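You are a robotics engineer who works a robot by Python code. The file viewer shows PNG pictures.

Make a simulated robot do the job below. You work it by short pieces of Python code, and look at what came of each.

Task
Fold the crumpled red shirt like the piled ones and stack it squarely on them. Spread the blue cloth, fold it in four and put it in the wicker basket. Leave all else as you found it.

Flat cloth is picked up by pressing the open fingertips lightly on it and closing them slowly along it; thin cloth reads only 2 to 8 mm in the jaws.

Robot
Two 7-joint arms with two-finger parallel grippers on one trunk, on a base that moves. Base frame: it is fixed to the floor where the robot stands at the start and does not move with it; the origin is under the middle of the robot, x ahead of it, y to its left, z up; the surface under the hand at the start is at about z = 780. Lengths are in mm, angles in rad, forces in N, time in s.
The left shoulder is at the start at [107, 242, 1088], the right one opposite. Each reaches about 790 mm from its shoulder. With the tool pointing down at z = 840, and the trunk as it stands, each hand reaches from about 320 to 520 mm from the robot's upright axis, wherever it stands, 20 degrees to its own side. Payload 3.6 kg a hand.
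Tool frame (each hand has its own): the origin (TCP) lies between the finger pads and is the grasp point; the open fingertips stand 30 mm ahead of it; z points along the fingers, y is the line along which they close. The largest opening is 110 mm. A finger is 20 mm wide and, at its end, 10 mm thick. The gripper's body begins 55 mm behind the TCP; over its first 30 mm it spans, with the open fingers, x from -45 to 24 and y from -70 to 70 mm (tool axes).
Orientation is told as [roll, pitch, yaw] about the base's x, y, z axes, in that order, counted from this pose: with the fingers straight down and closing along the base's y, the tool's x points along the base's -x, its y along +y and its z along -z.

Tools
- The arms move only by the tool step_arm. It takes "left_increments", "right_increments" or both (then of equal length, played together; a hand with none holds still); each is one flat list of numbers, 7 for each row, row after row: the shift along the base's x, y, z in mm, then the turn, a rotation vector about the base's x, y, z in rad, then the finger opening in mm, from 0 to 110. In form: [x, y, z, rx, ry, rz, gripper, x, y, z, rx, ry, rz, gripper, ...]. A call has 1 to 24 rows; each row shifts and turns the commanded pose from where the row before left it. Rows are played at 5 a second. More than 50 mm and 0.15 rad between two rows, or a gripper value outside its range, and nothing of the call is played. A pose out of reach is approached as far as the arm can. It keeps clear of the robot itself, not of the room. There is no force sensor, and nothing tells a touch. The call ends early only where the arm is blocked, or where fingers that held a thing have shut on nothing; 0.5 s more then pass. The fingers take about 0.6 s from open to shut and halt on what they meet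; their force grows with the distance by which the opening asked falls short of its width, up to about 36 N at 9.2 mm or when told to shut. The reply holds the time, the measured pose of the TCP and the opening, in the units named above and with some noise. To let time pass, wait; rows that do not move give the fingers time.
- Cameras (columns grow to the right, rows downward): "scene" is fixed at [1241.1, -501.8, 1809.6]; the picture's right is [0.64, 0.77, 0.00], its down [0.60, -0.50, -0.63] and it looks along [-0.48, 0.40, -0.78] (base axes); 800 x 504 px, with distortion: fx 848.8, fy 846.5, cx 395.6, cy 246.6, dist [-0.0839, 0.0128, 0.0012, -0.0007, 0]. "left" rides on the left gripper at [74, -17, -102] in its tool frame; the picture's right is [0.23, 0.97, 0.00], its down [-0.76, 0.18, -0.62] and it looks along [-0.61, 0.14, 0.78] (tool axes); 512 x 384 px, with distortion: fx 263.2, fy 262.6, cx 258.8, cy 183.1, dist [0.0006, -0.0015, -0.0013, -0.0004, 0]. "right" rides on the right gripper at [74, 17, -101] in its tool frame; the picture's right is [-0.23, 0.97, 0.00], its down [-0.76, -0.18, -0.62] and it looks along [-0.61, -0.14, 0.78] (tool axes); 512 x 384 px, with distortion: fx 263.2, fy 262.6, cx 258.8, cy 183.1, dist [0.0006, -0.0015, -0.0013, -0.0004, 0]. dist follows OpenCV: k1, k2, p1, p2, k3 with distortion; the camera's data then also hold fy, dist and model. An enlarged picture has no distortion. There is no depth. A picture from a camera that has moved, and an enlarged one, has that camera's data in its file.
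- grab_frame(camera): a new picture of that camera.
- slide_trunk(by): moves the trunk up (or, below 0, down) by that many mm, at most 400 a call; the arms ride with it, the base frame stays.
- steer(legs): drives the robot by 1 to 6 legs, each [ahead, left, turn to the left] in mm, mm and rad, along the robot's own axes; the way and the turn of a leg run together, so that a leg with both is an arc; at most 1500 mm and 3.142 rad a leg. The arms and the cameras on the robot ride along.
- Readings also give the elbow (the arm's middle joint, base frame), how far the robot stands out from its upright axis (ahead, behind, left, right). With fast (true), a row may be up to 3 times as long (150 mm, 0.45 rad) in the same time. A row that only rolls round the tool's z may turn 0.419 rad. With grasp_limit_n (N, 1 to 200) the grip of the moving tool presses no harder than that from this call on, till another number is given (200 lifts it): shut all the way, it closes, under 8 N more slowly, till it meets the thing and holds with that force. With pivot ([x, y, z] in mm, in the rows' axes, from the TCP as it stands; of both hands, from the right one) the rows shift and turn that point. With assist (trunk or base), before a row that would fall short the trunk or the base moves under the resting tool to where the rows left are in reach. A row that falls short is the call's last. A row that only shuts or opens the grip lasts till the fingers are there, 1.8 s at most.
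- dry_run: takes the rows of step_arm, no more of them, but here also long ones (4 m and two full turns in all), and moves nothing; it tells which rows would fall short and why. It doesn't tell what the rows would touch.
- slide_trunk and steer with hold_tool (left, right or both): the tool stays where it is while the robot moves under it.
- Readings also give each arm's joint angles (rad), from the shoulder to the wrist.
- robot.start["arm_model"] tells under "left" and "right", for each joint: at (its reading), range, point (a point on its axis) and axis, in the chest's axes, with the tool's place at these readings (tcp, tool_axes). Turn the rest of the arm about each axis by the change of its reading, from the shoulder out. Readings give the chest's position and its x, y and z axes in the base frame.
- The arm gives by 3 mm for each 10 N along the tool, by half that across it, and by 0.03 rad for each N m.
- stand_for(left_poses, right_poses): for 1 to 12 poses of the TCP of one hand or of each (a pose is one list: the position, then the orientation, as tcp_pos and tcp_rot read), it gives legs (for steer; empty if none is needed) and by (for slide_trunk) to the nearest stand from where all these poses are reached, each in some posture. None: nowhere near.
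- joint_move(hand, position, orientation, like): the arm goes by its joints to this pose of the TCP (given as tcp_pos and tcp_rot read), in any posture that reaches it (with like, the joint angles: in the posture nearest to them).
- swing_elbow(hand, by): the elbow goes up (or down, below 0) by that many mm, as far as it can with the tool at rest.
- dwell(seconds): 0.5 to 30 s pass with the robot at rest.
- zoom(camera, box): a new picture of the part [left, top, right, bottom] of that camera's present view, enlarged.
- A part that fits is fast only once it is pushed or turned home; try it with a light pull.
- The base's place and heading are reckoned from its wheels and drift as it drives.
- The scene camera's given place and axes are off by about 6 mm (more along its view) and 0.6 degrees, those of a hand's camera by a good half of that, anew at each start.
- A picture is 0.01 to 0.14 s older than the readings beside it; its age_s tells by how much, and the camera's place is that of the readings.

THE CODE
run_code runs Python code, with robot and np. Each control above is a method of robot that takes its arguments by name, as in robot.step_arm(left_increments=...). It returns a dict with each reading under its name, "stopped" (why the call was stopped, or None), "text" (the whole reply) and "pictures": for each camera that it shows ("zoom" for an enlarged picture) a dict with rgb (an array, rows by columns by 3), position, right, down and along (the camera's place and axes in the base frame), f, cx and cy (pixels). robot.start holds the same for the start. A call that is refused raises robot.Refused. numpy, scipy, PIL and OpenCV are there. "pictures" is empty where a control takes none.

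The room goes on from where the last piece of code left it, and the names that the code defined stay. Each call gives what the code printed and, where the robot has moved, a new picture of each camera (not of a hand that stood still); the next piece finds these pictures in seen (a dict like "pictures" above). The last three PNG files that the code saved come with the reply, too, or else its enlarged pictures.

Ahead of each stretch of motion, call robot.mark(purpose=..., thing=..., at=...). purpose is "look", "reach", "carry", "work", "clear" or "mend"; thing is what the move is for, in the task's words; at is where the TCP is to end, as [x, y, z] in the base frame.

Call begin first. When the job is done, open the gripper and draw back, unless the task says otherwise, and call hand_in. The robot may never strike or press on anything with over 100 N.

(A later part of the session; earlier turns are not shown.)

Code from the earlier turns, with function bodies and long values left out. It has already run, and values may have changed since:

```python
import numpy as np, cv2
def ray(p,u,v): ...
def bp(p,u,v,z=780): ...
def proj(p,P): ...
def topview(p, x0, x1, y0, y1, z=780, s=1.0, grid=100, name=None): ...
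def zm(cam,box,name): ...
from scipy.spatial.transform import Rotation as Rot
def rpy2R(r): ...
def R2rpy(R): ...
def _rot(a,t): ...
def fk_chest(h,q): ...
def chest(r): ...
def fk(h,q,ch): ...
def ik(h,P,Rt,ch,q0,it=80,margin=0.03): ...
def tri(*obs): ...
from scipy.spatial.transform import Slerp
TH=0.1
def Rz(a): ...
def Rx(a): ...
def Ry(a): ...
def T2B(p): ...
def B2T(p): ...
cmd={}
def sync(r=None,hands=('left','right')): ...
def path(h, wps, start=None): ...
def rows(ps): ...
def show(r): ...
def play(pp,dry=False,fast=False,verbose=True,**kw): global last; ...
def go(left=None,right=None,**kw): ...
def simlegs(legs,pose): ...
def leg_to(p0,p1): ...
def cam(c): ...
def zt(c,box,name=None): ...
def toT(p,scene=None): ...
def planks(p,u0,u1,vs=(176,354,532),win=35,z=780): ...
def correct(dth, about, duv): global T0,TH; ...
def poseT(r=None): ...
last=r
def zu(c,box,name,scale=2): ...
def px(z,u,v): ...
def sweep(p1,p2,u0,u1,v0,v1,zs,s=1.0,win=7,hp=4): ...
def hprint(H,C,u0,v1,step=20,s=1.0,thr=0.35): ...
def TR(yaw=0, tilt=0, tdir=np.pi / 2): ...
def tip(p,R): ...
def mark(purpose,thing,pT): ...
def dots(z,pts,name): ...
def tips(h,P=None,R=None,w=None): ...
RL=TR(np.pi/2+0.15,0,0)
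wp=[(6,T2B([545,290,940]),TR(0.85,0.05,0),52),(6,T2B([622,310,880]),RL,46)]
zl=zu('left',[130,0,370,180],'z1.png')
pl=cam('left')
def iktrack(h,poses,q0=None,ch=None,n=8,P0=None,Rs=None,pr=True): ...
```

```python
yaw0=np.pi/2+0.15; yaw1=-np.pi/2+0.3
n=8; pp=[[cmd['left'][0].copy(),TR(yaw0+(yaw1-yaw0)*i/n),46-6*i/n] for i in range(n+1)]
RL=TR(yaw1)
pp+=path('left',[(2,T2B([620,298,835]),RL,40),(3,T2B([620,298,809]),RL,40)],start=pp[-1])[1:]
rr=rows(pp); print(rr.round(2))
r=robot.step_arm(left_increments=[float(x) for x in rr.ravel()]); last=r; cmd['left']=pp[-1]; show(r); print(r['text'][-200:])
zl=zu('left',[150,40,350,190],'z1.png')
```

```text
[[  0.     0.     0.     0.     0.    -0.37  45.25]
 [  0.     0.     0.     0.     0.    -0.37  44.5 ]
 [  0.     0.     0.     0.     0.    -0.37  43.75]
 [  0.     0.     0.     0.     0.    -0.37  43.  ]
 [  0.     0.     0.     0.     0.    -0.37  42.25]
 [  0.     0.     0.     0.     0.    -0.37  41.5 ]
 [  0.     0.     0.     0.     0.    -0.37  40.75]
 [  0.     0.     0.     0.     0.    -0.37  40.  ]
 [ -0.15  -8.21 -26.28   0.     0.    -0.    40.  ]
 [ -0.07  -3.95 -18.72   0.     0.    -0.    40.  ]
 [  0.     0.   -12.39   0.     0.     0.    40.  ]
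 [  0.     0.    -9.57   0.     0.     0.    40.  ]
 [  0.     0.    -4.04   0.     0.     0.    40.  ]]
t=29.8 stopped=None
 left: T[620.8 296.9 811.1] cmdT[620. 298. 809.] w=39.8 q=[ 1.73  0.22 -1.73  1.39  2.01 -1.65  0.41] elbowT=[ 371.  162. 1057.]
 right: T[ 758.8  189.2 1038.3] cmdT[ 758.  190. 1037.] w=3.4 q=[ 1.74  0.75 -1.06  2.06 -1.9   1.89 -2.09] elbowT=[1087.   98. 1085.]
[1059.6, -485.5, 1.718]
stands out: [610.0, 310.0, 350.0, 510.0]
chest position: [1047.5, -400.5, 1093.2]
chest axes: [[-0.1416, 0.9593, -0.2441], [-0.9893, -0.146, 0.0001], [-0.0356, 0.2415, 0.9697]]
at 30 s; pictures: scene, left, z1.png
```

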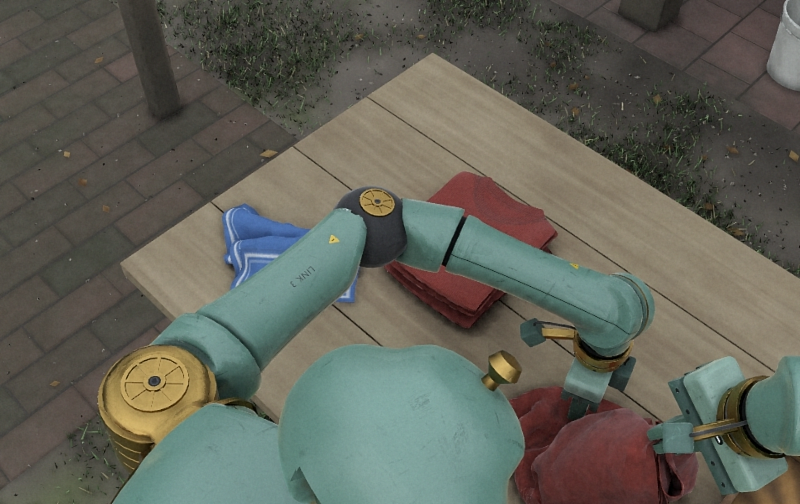

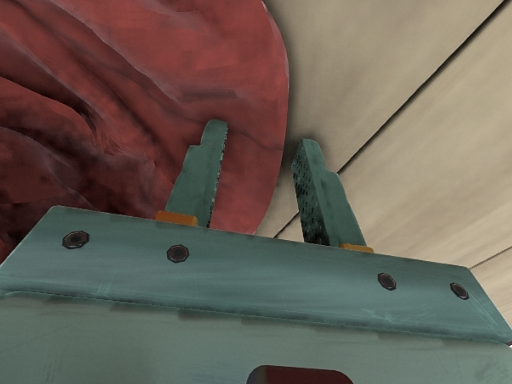

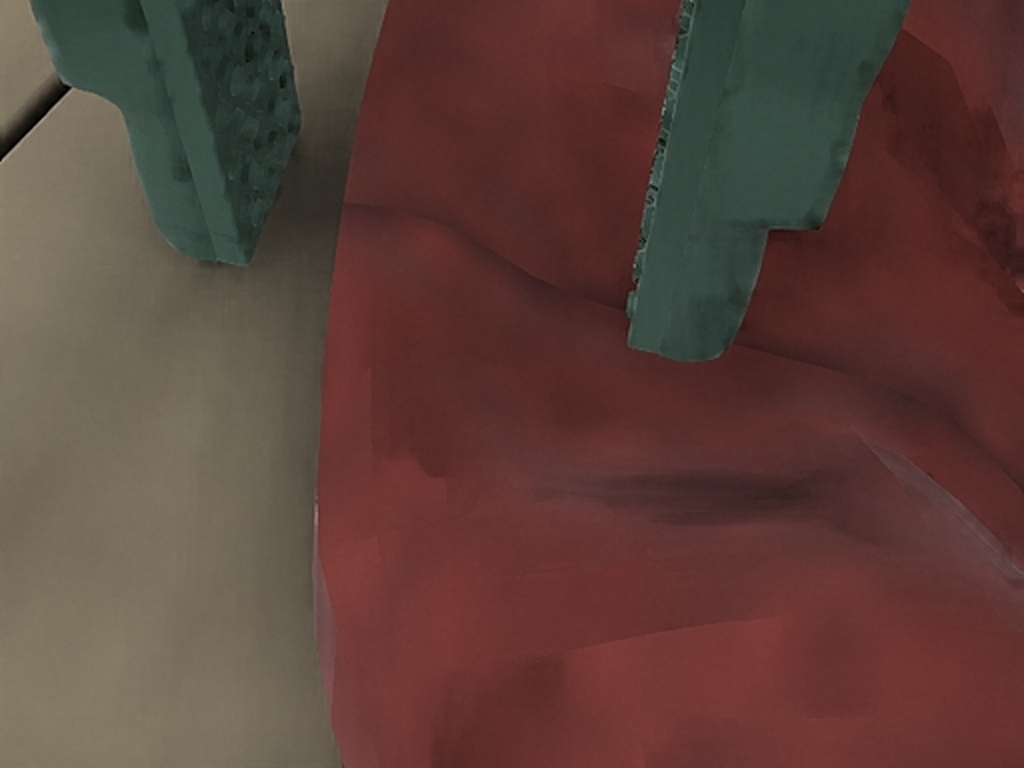

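```python
go(left=[(6,None,None,0),(1,None,None,0)])
mark('work','crumpled red shirt (stretch the shoulders)',[540,270,880])
RL2=TR(-np.pi/2)
go(left=[(2,T2B([612,296,840]),TR(yaw1-0.08),0),(4,T2B([540,275,880]),RL2,0)])
zl=zu('left',[110,0,390,210],'z1.png'); zr=zu('right',[95,0,375,210],'z0.png');zs=zu('scene',[480,320,740,504],'z2.png',1.5)
```

```text
t=32.1 stopped=None
 left: T[621.  296.5 811.2] cmdT[620. 298. 809.] w=2.9 q=[ 1.73  0.22 -1.72  1.39  2.02 -1.66  0.4 ] elbowT=[ 370.  162. 1056.]
 right: T[ 758.9  189.2 1038.1] cmdT[ 758.  190. 1037.] w=3.4 q=[ 1.74  0.75 -1.06  2.06 -1.9   1.89 -2.09] elbowT=[1087.   98. 1085.]
t=33.9 stopped=None
 left: T[540.3 274.  880.6] cmdT[540. 275. 880.] w=2.9 q=[ 1.84  0.51 -1.66  1.7   2.15 -1.8   0.18] elbowT=[ 284.  139. 1093.]
 right: T[ 758.8  189.5 1038. ] cmdT[ 758.  190. 1037.] w=3.4 q=[ 1.74  0.75 -1.06  2.06 -1.9   1.89 -2.09] elbowT=[1087.   98. 1085.]
at 35 s; pictures: scene, left, z1.png, z0.png, z2.png
```

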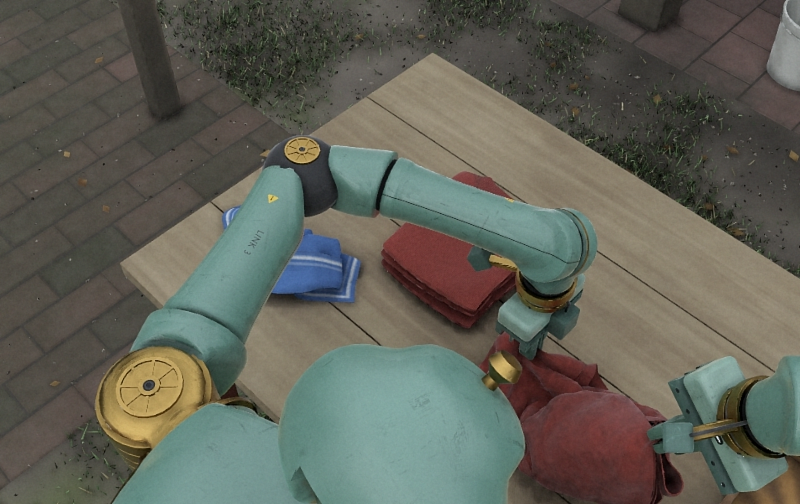

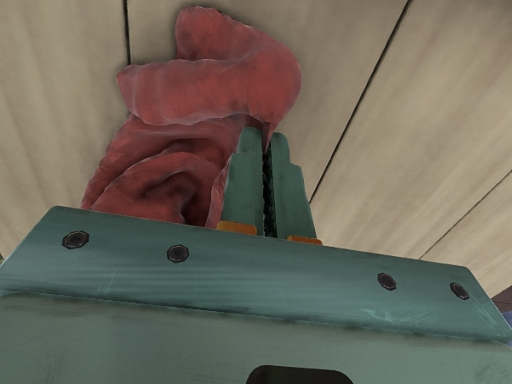

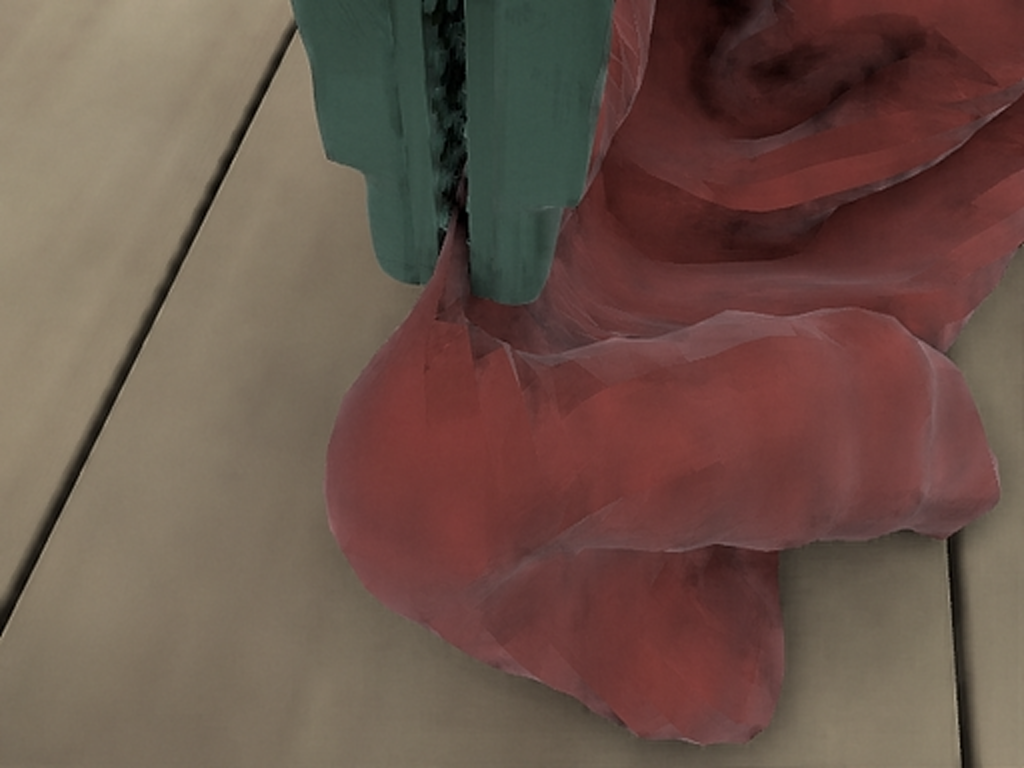

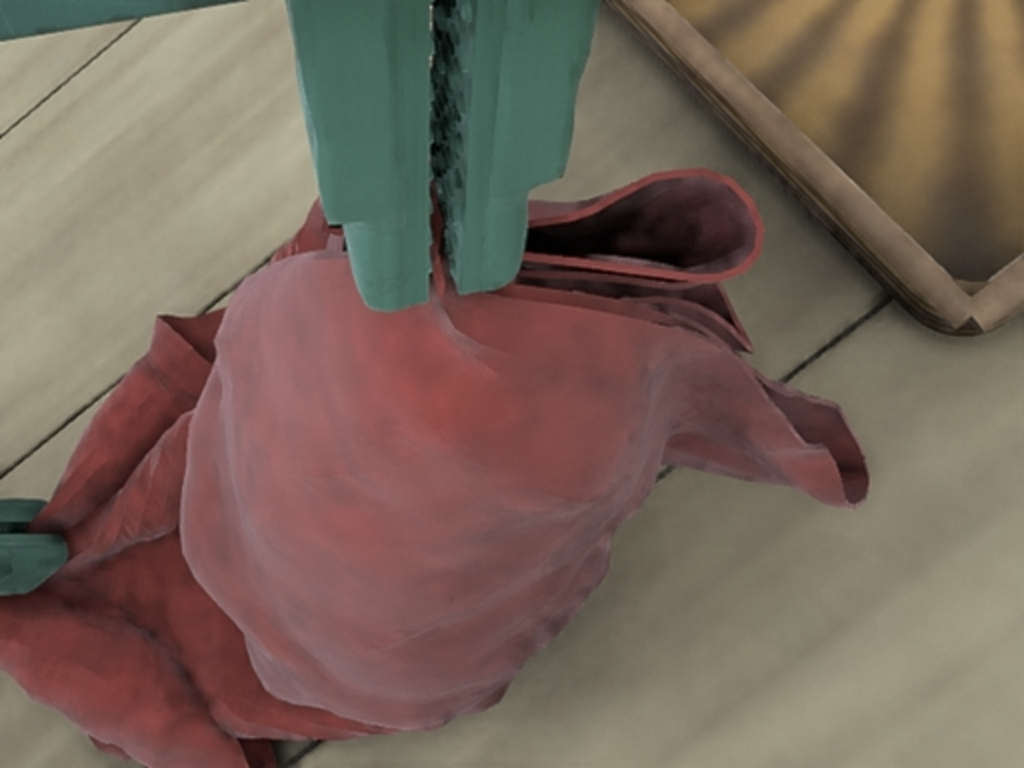

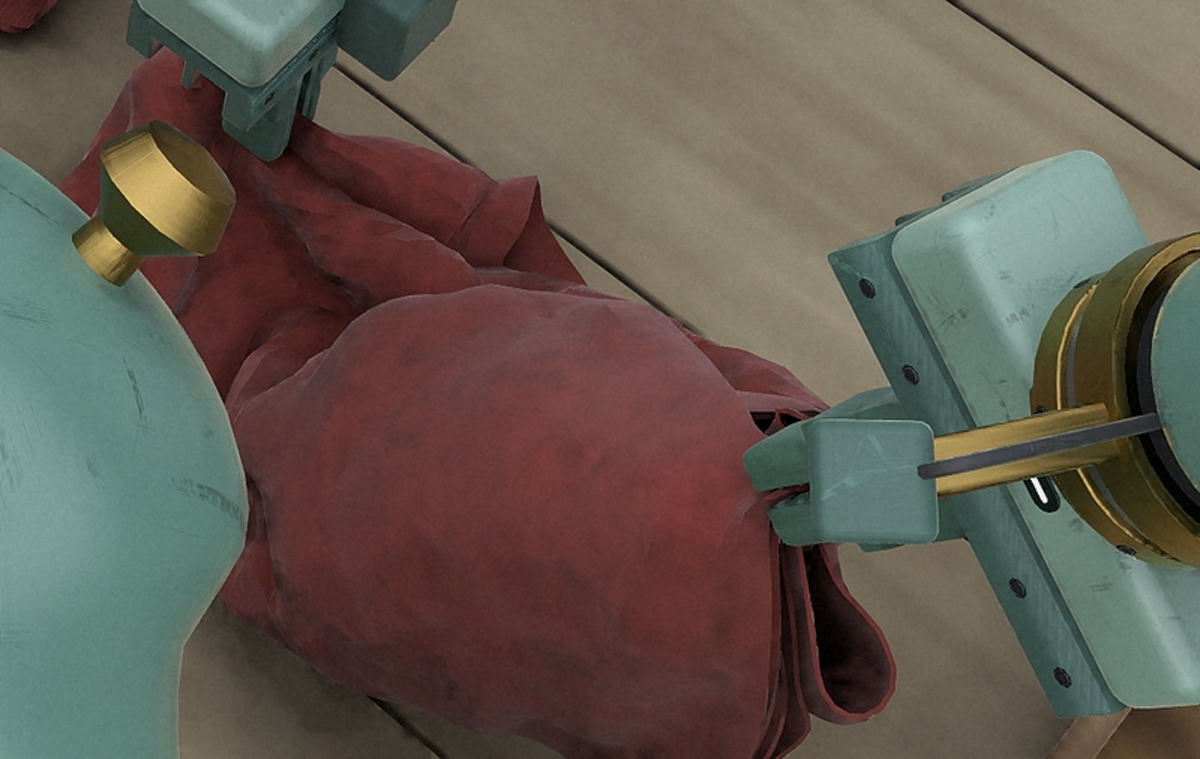

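```python
mark('work','crumpled red shirt (lay the second shoulder bare)',[830,110,870])
R2=TR(-0.7,0.15,np.pi)
go(right=[(4,tip([810,140,930],R2),TR(-0.5,0.3,np.pi),0),(4,tip([835,110,835],R2),R2,0)],left=[(8,T2B([520,275,850]),RL2,0)])
zr=zu('right',[150,0,450,225],'z0.png');zs=zu('scene',[480,320,740,504],'z2.png',1.5)
```

```text
t=37.4 stopped=None
 left: T[520.4 274.  850.2] cmdT[520. 275. 850.] w=2.9 q=[ 1.77  0.56 -1.66  1.71  2.06 -1.76  0.13] elbowT=[ 270.  132. 1074.]
 right: T[840.3 109.2 866. ] cmdT[839.5 110.  864.7] w=3.4 q=[ 1.45  1.03 -1.32  2.45 -2.3   1.85 -1.64] elbowT=[1145.   29. 1029.]
at 38 s; pictures: scene, right, left, z0.png, z2.png
```

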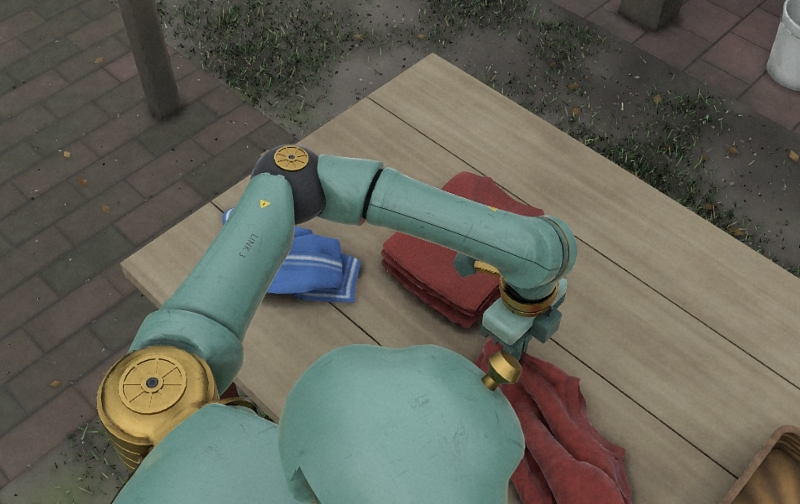

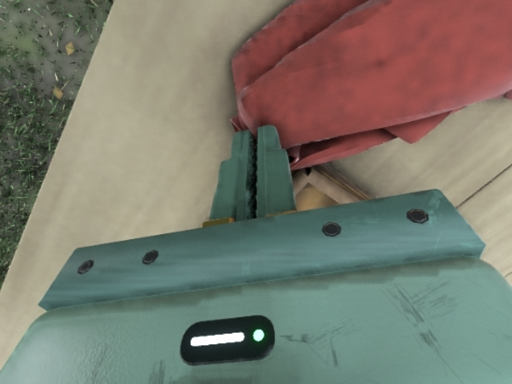

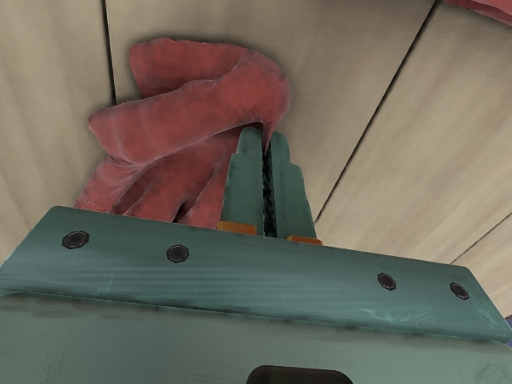

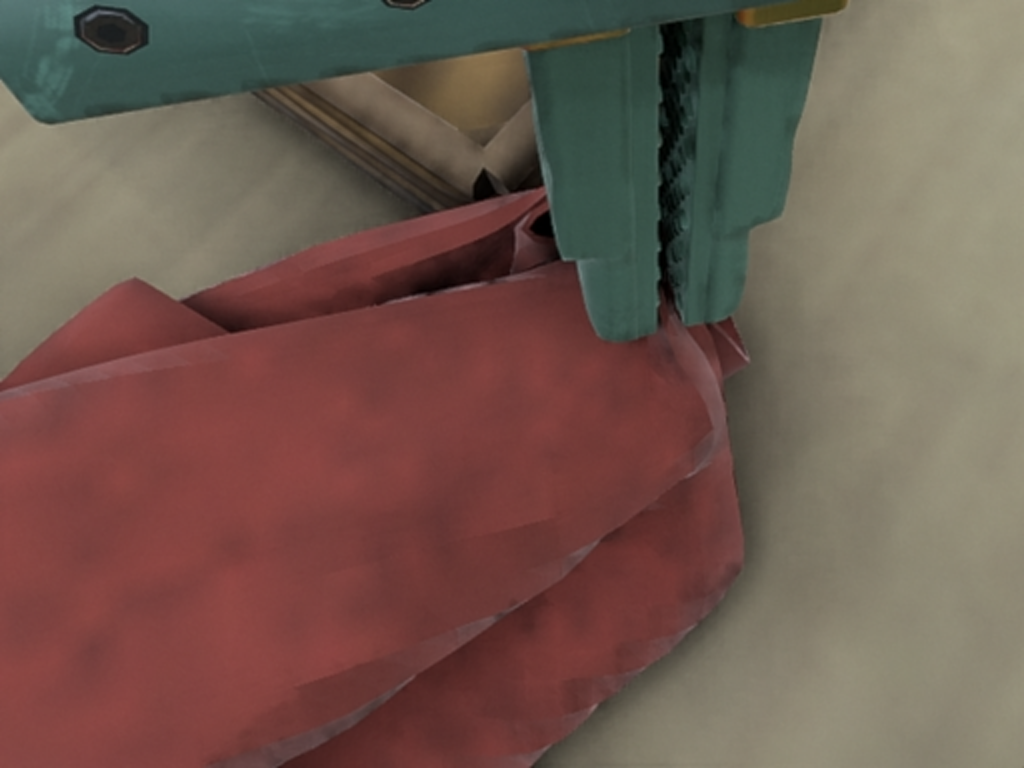

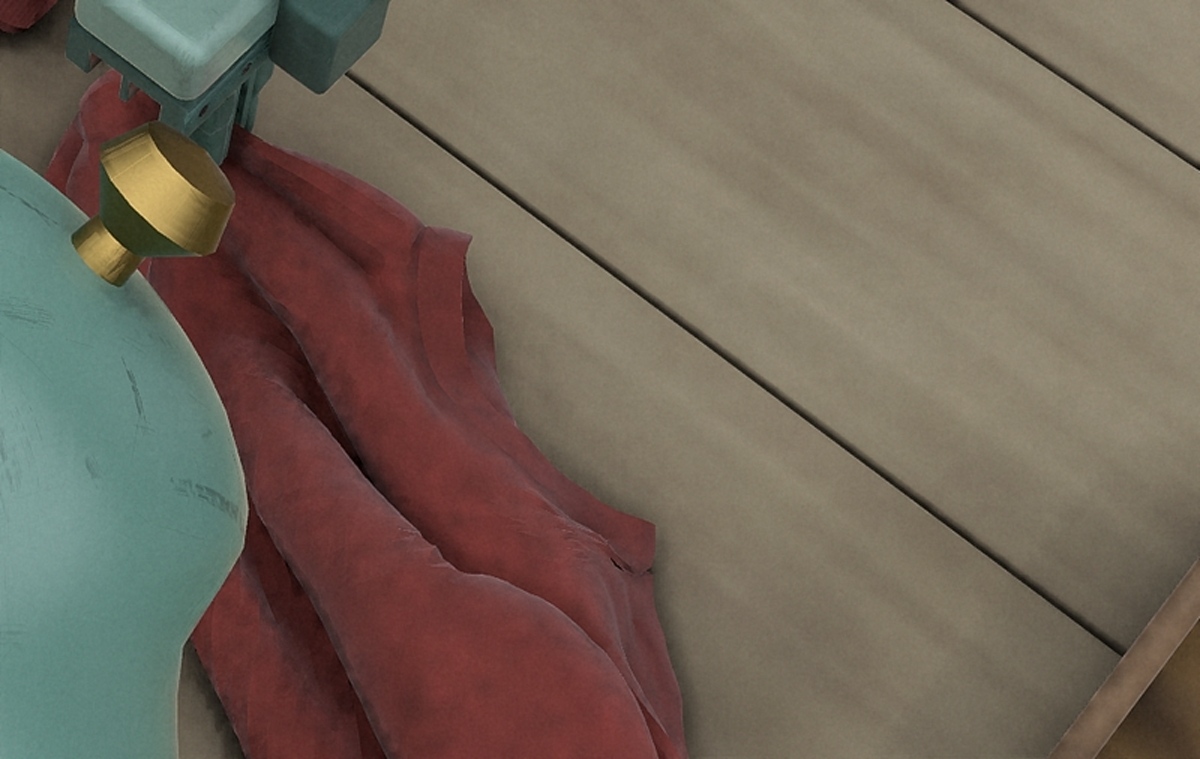

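```python
mark('clear','crumpled red shirt',[830,120,940])
go(right=[(2,tip([830,90,825],R2),R2,0),(2,None,None,36),(3,tip([850,105,890],R2),TR(-0.9,0.1,np.pi),46)])
mark('reach','crumpled red shirt (second shoulder)',[770,200,810])
R3=TR(-1.75,0.1,np.pi)
go(right=[(7,T2B([850,170,990]),TR(-1.75,-0.0,np.pi),70)])
zr=zu('right',[130,0,410,210],'z0.png');zs=zu('scene',[480,320,740,504],'z2.png',1.5)
pr=cam('right'); topview(pr,600,900,0,320,z=788,s=3,grid=20,name='t0.png')
```

```text
t=40.1 stopped=None
 left: T[520.1 274.1 850.3] cmdT[520. 275. 850.] w=2.9 q=[ 1.78  0.56 -1.66  1.71  2.06 -1.76  0.13] elbowT=[ 270.  132. 1074.]
 right: T[855.2 104.6 920.4] cmdT[854.5 105.  919.7] w=46.3 q=[ 1.59  1.04 -1.23  2.47 -2.19  2.03 -1.51] elbowT=[1149.   30. 1057.]
t=42.0 stopped=None
 left: T[520.  274.1 850.4] cmdT[520. 275. 850.] w=2.9 q=[ 1.78  0.56 -1.66  1.71  2.06 -1.76  0.13] elbowT=[ 270.  132. 1074.]
 right: T[850.8 169.7 990.2] cmdT[850. 170. 990.] w=70.3 q=[ 1.78  0.85 -1.19  2.17 -2.3   2.39 -0.95] elbowT=[1110.   79. 1090.]
at 42 s; pictures: scene, right, z0.png, z2.png, t0.png
```

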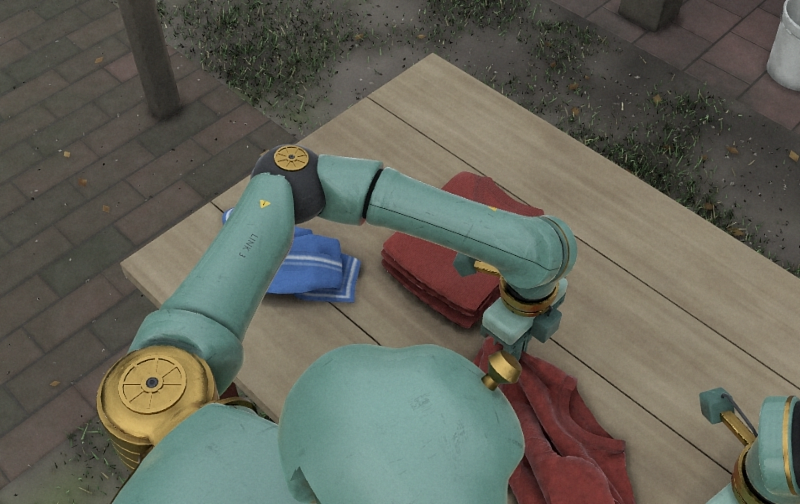

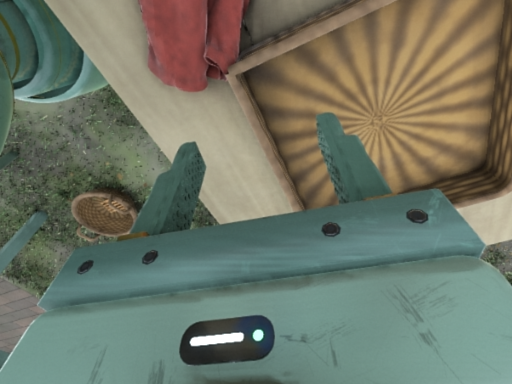

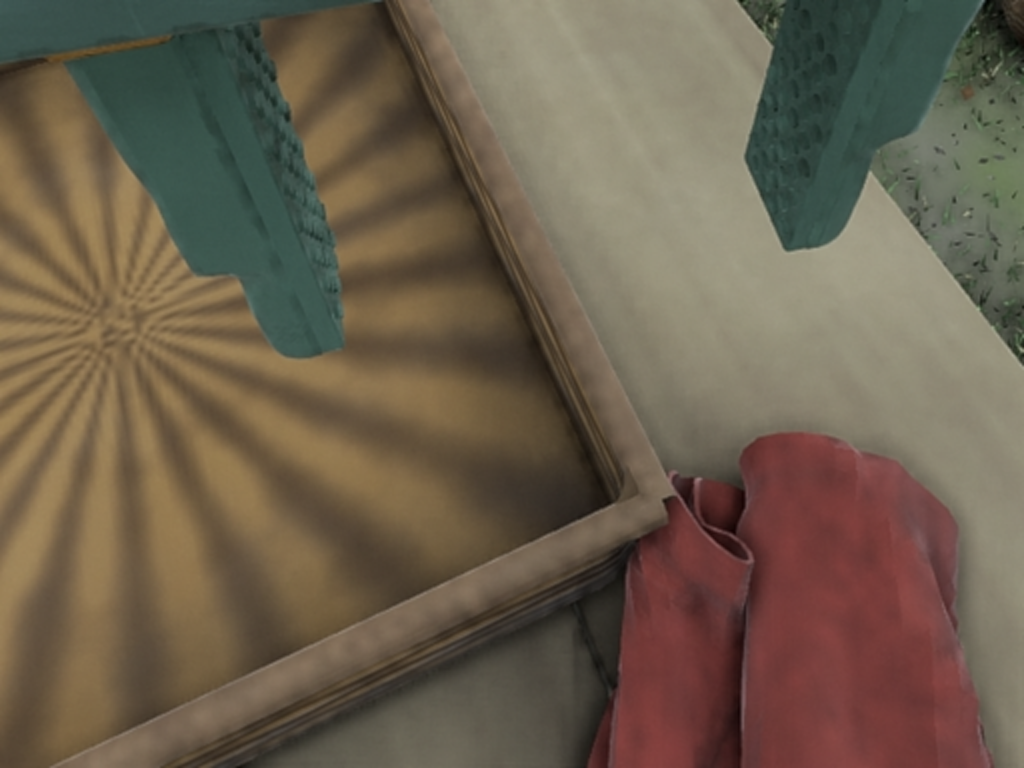

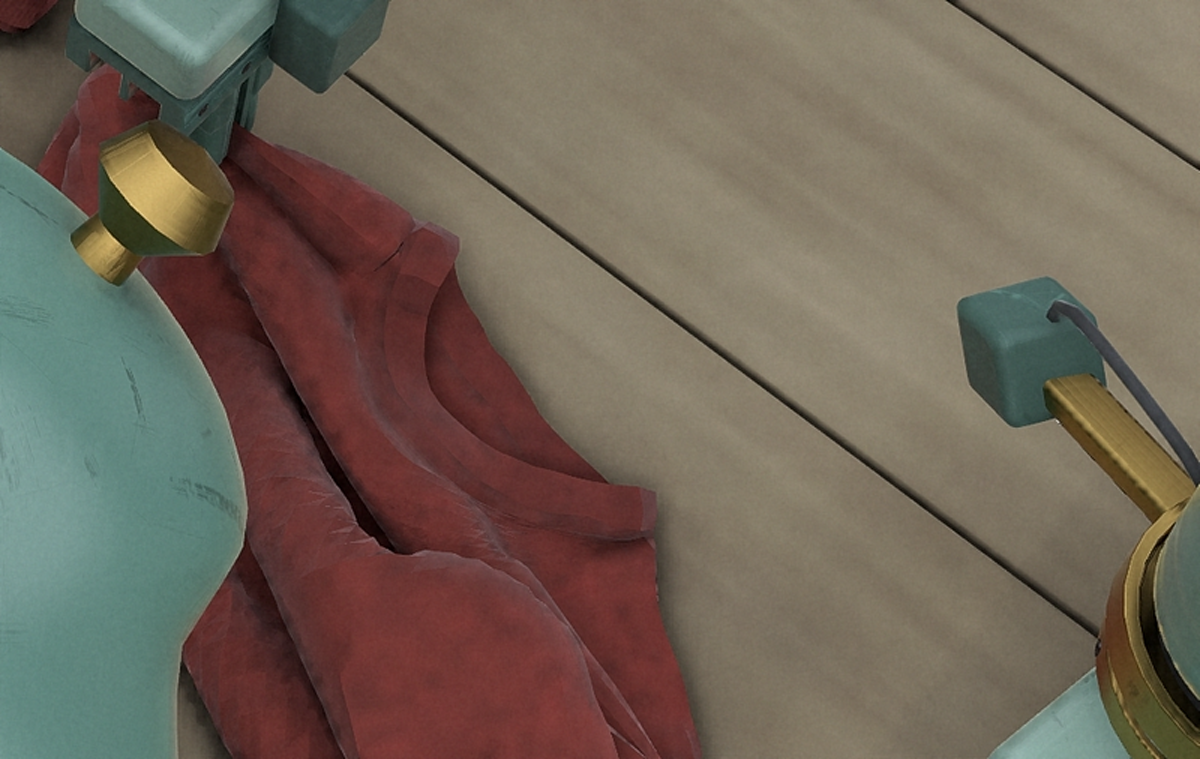

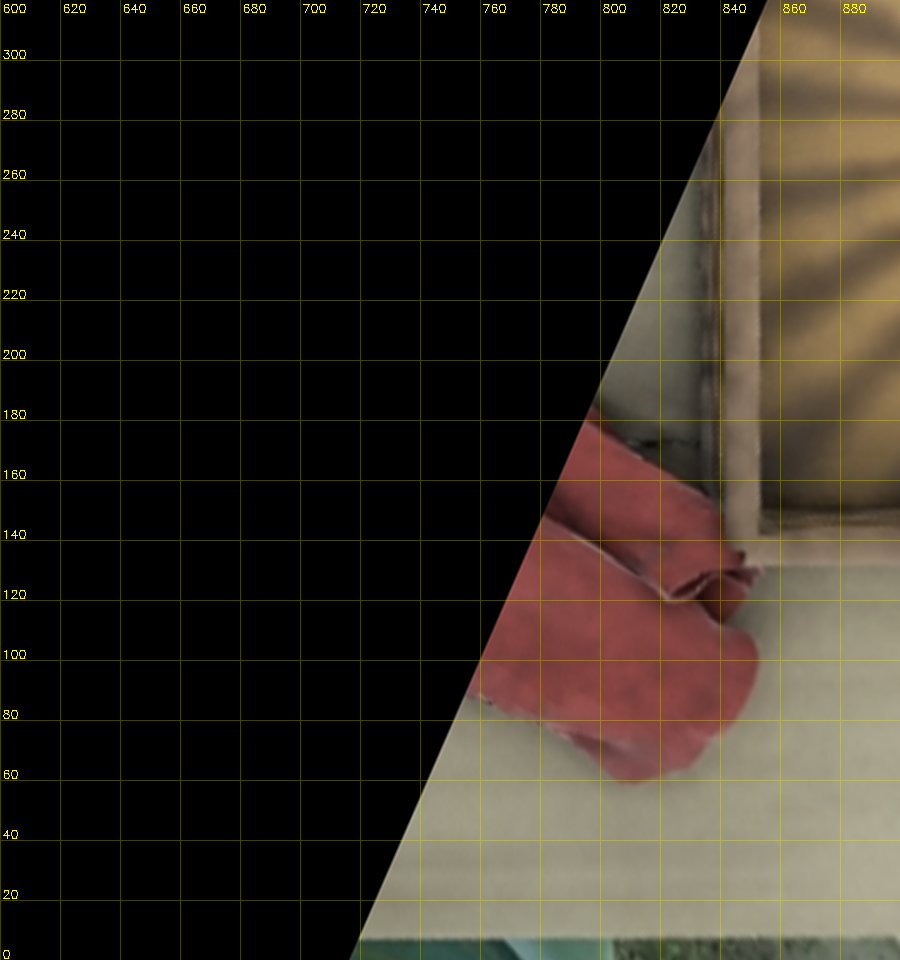

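```python
for uv in [(657,495),(657,545),(698,755),(458,240),(1120,655)]: print(bp(*px(zs,*uv),786).round())
R3=TR(-np.pi/2-0.6)
go(right=[(5,T2B([762,208,895]),R3,50)])
zr=zu('right',[130,0,410,210],'z0.png')
pr=cam('right'); topview(pr,660,860,120,300,z=786,s=4,grid=20,name='t0.png')
```

```text
[725. 291. 786.]
[735. 277. 786.]
[784. 227. 786.]
[622. 323. 786.]
[861. 348. 786.]
t=43.4 stopped=None
 left: T[520.1 274.2 850.4] cmdT[520. 275. 850.] w=2.9 q=[ 1.77  0.56 -1.66  1.71  2.06 -1.76  0.13] elbowT=[ 270.  132. 1074.]
 right: T[762.4 207.7 894.5] cmdT[762. 208. 895.] w=50.3 q=[ 1.58  0.56 -1.31  1.98 -2.49  2.22 -0.38] elbowT=[1034.  125. 1030.]
at 43 s; pictures: scene, right, z0.png, t0.png
```

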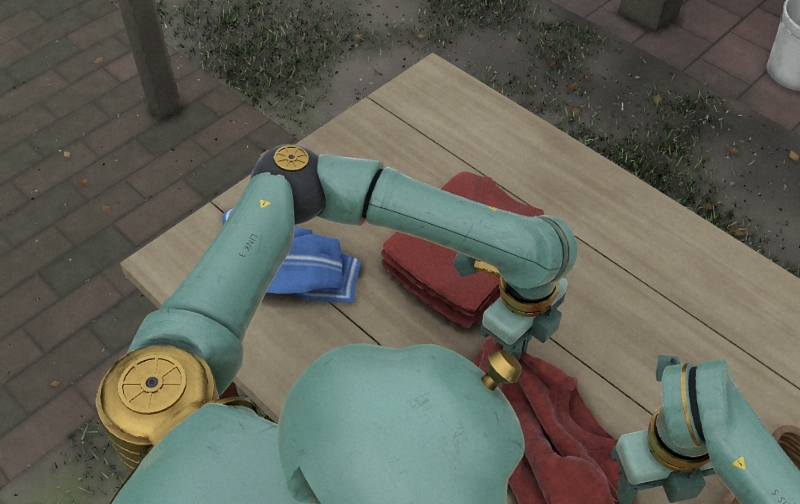

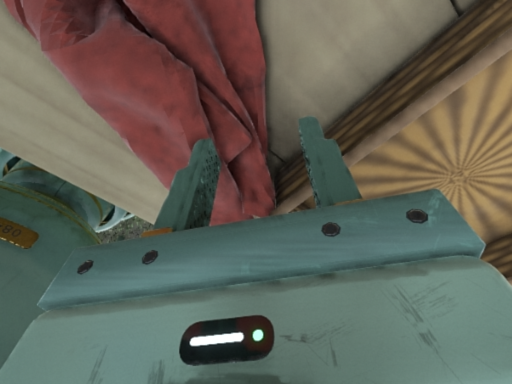

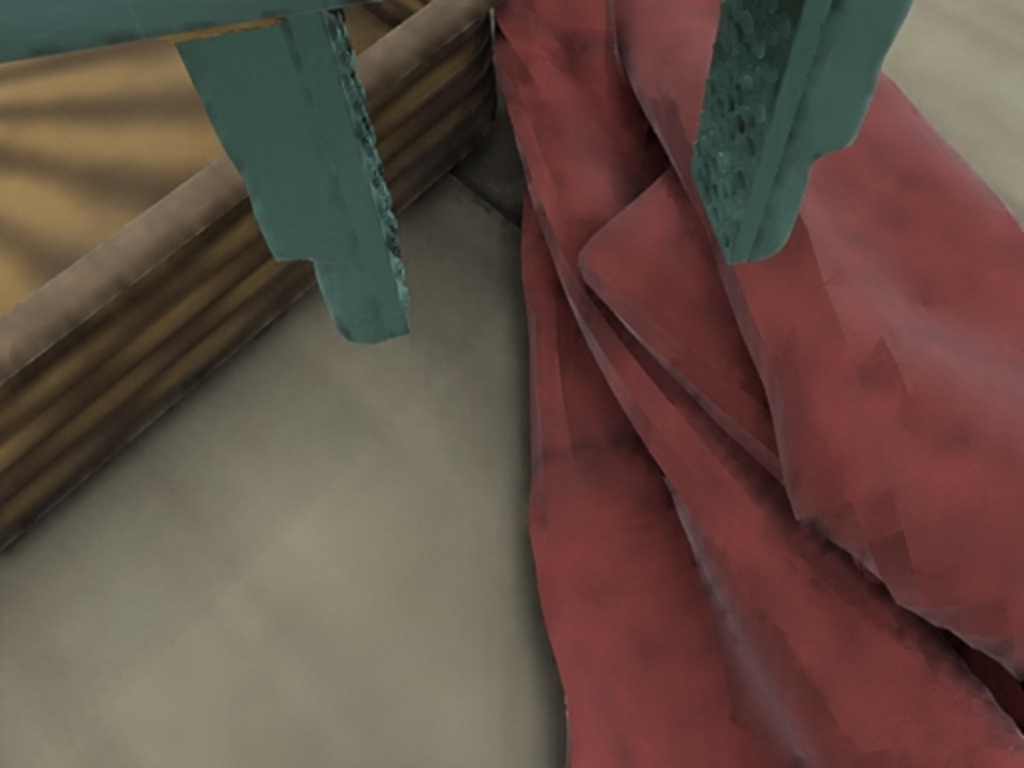

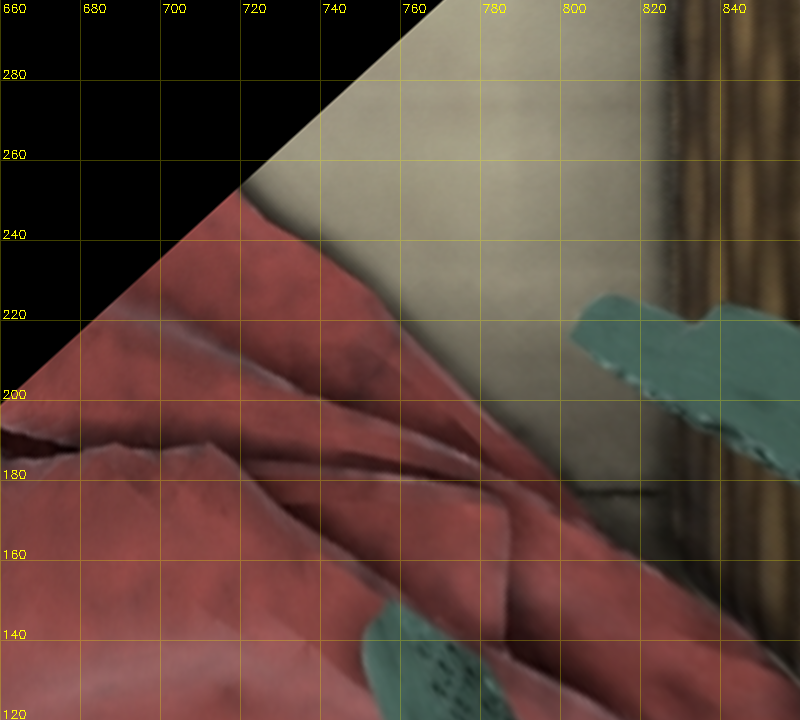

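```python
R3=TR(-np.pi/2-0.72)
mark('reach','crumpled red shirt (second shoulder)',[745,225,809])
go(right=[(3,T2B([745,225,832]),R3,38),(3,T2B([745,225,808.5]),R3,38)])
zr=zu('right',[150,40,350,190],'z0.png')
go(right=[(6,None,None,0),(1,None,None,0)])
zr=zu('right',[150,40,350,190],'z1.png')
```

```text
t=45.0 stopped=None
 left: T[520.2 273.5 850.3] cmdT[520. 275. 850.] w=2.9 q=[ 1.78  0.56 -1.66  1.71  2.06 -1.76  0.13] elbowT=[ 270.  132. 1074.]
 right: T[745.7 224.4 814.8] cmdT[745.  225.  808.5] w=38.2 q=[ 1.48  0.5  -1.43  1.84 -2.5   1.98 -0.19] elbowT=[1018.  126.  998.]
t=47.6 stopped=None
 left: T[520.  273.3 850.7] cmdT[520. 275. 850.] w=2.9 q=[ 1.78  0.56 -1.66  1.71  2.07 -1.76  0.13] elbowT=[ 270.  132. 1074.]
 right: T[744.2 223.9 814.8] cmdT[745.  225.  808.5] w=0.0 q=[ 1.48  0.5  -1.44  1.84 -2.51  1.98 -0.18] elbowT=[1017.  126.  998.]
at 48 s; pictures: scene, right, z0.png, z1.png
```

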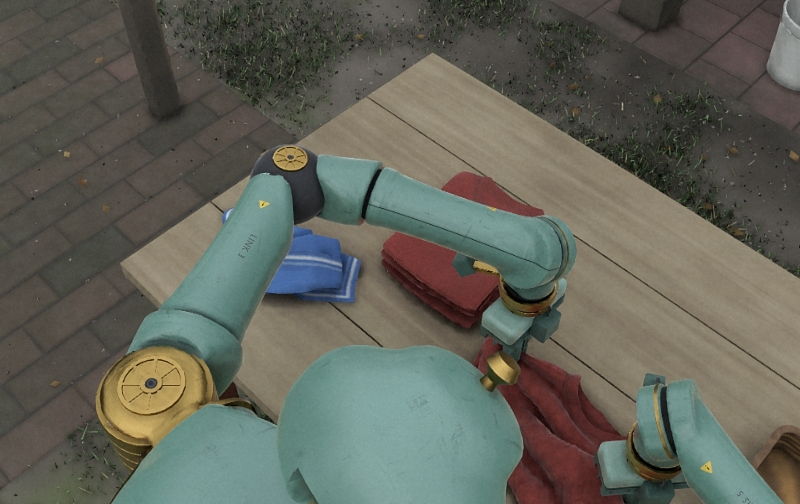

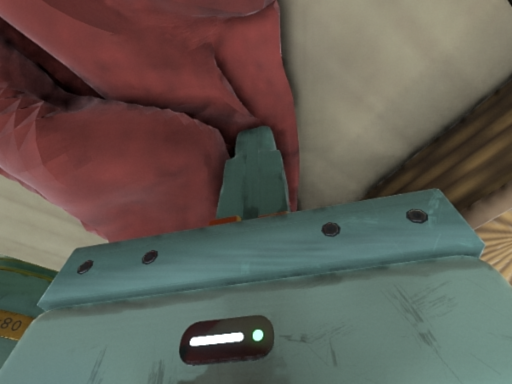

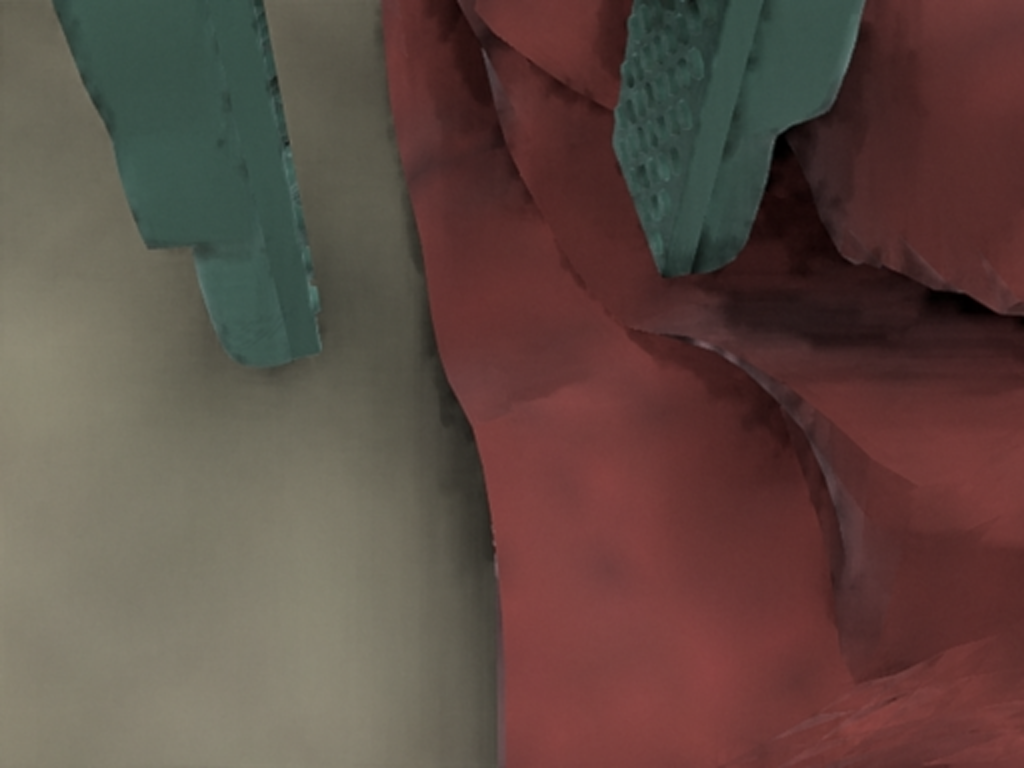

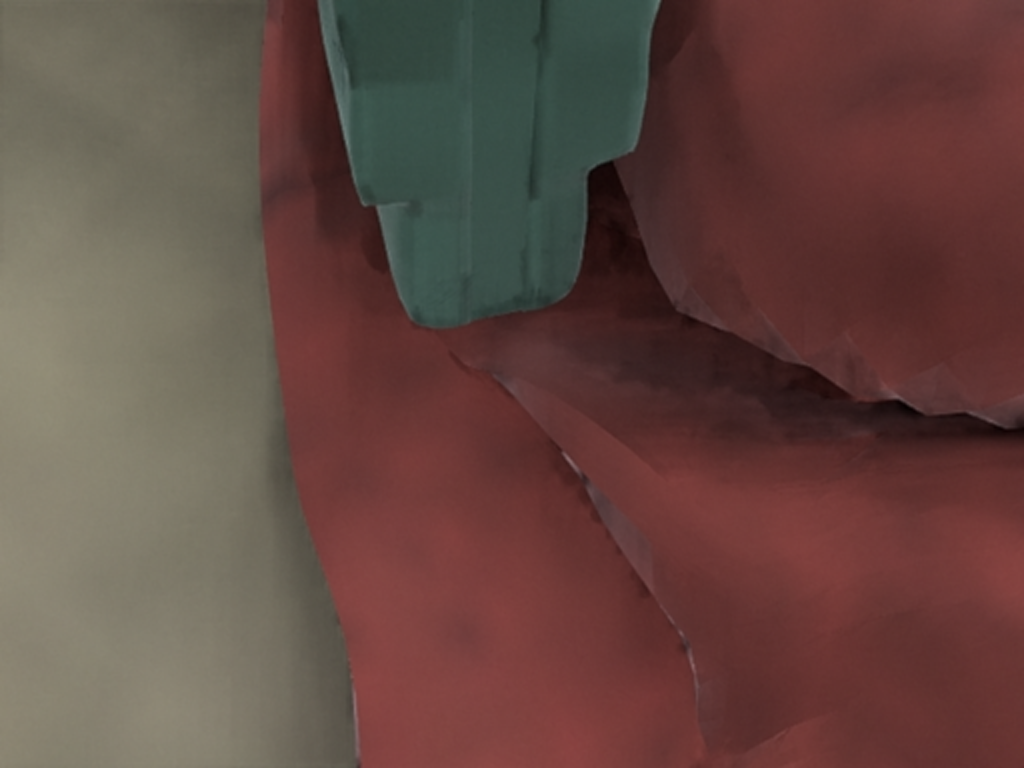

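```python
E=[bp(*px(zr,*uv),784) for uv in [(265,205),(275,320),(290,450),(330,580)]]; print(np.round(E,1), bp(*px(zr,500,380),788),bp(*px(zr,600,500),788))
e=E[2]; d=E[3]-E[0]; d/=np.linalg.norm(d); nin=np.array([-d[1],d[0],0]); 
if nin[1]>0: nin=-nin
ang=np.arctan2(nin[1],nin[0]); print(nin,ang)
R3=TR(ang,0.17,ang)   # closing line along nin, fingers leaning inward
print((Rz(-TH)@R3).round(2))
c=e+nin*3; c[2]=779+3.2
mark('mend','crumpled red shirt (second shoulder)',B2T(tip(c,R3)))
c1=c.copy(); c1[2]+=16
go(right=[(1,T2B([745,225,824]),None,6),(3,tip(c1,R3),R3,38),(3,tip(c-[0,0,1.5],R3),R3,38)])
zr=zu('right',[150,40,350,190],'z0.png')
```

```text
[[766.3 234.3 784. ]
 [756.  244.6 784. ]
 [745.4 254.6 784. ]
 [734.1 262.1 784. ]] [731.51206966 237.64174417 788.        ] [716.82219254 242.09082458 788.        ]
[-0.65379285 -0.75667358  0.        ] -2.283382512554133
[[-0.76  0.64 -0.11]
 [ 0.65  0.75 -0.13]
 [-0.   -0.17 -0.99]]
t=49.9 stopped=None
 left: T[520.2 273.3 851. ] cmdT[520. 275. 850.] w=2.9 q=[ 1.78  0.56 -1.66  1.71  2.06 -1.76  0.13] elbowT=[ 270.  132. 1074.]
 right: T[747.7 255.7 814.5] cmdT[746.8 256.2 810.3] w=37.8 q=[ 1.47  0.48 -1.36  1.64 -2.34  1.93 -0.37] elbowT=[1013.  126.  995.]
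at 50 s; pictures: scene, right, z0.png
```

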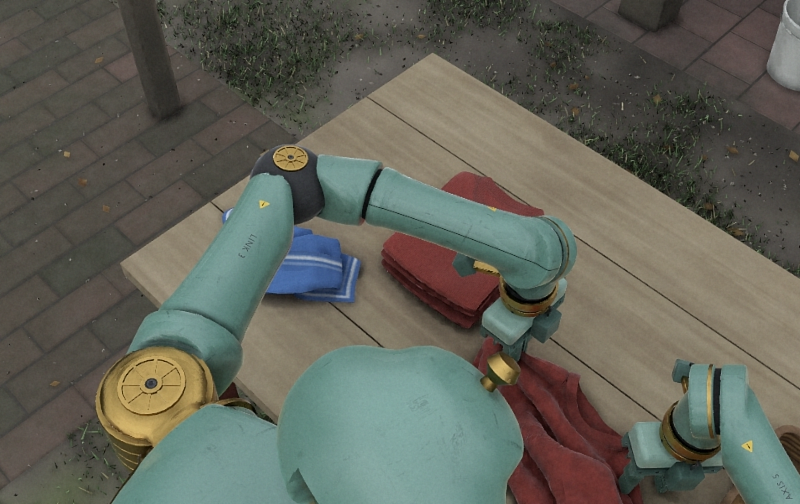

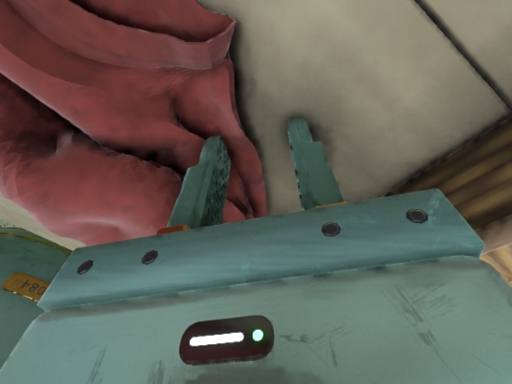

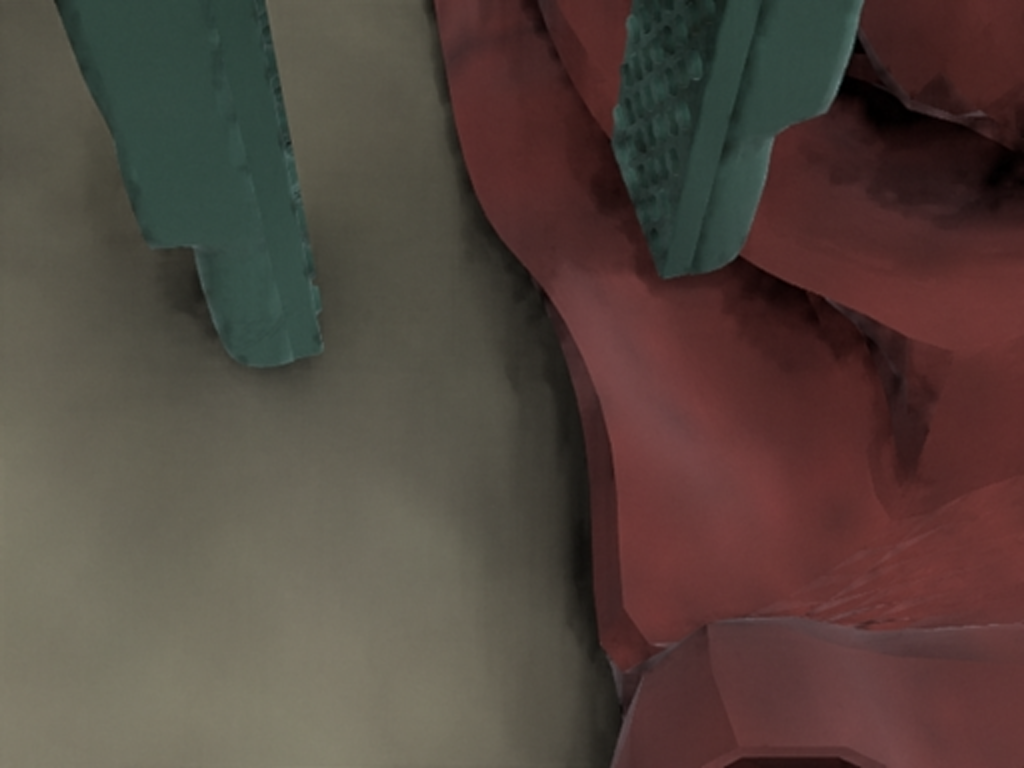

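```python
p=B2T(cmd['right'][0])+nin*7
go(right=[(1,T2B(p+[0,0,2]),None,38),(6,T2B(p+nin*2+[0,0,-1.5]),None,0),(1,None,None,0)])
zr=zu('right',[150,40,350,190],'z0.png')
```

```text
t=51.7 stopped=None
 left: T[520.1 273.8 850.4] cmdT[520. 275. 850.] w=2.9 q=[ 1.78  0.56 -1.66  1.71  2.06 -1.76  0.13] elbowT=[ 270.  132. 1074.]
 right: T[741.6 249.  812.4] cmdT[740.9 249.4 808.8] w=2.0 q=[ 1.46  0.48 -1.37  1.66 -2.35  1.93 -0.34] elbowT=[1011.  127.  992.]
at 52 s; pictures: scene, right, z0.png
```

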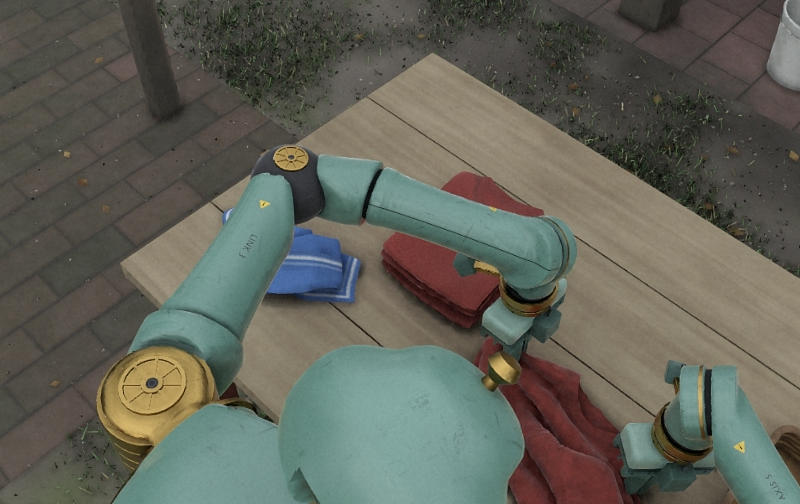

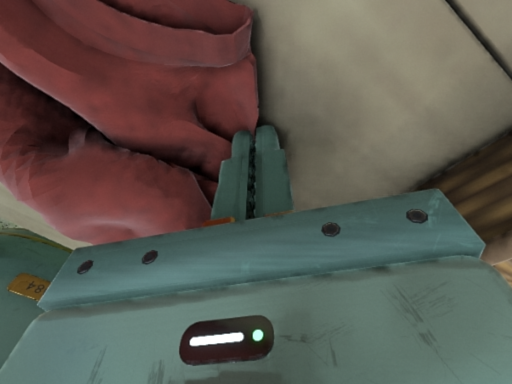

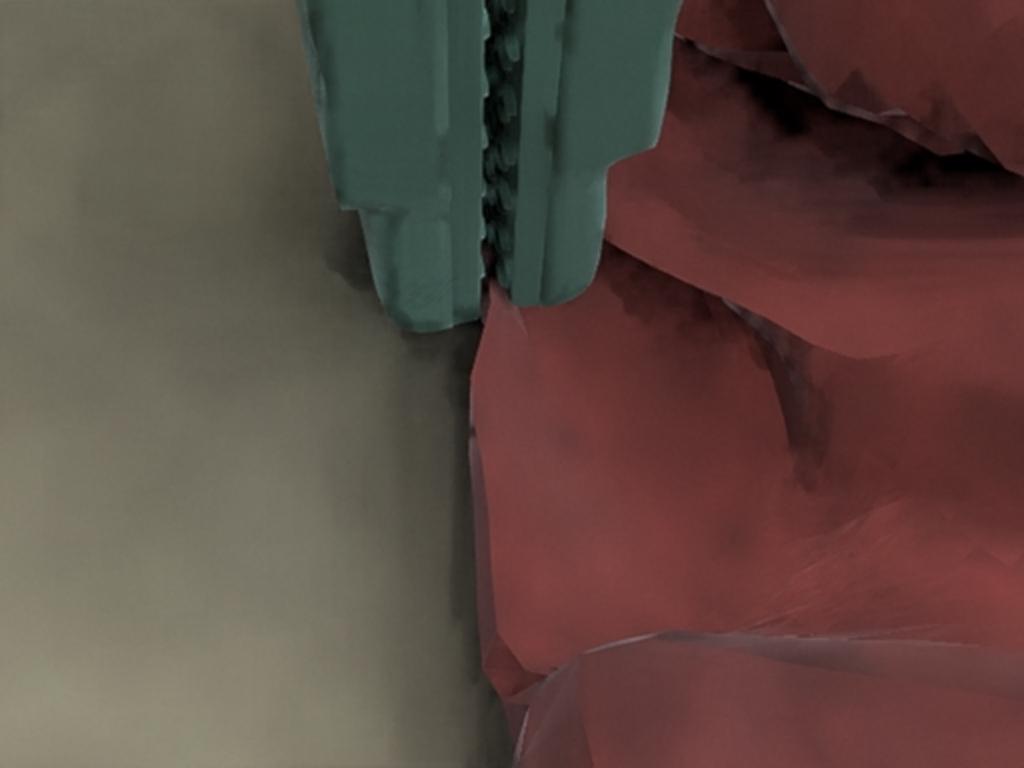

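```python
def both(u_l,u_r,v,z,pitch,n,g=0):
    R=TR(-np.pi/2,pitch)
    return (n,tip([u_l,v,z],R),R,g),(n,tip([u_r,v,z],R),R,g)
w1=((5,tip([510,275,870],TR(-np.pi/2,0.05)),TR(-np.pi/2,0.05),0),(5,tip([735,265,870],TR(-1.75,0.0)),TR(-1.75,0.0),0))
w2=both(500,732,310,1060,0.45,7); w3=both(500,734,380,1290,0.95,8)
go(left=[w1[0],w2[0],w3[0]],right=[w1[1],w2[1],w3[1]],dry=True)
```

```text
left rows 20 max step 31.1 0.063
right rows 20 max step 29.3 0.112
DRY: every row is in reach
at 52 s; pictures: scene
```

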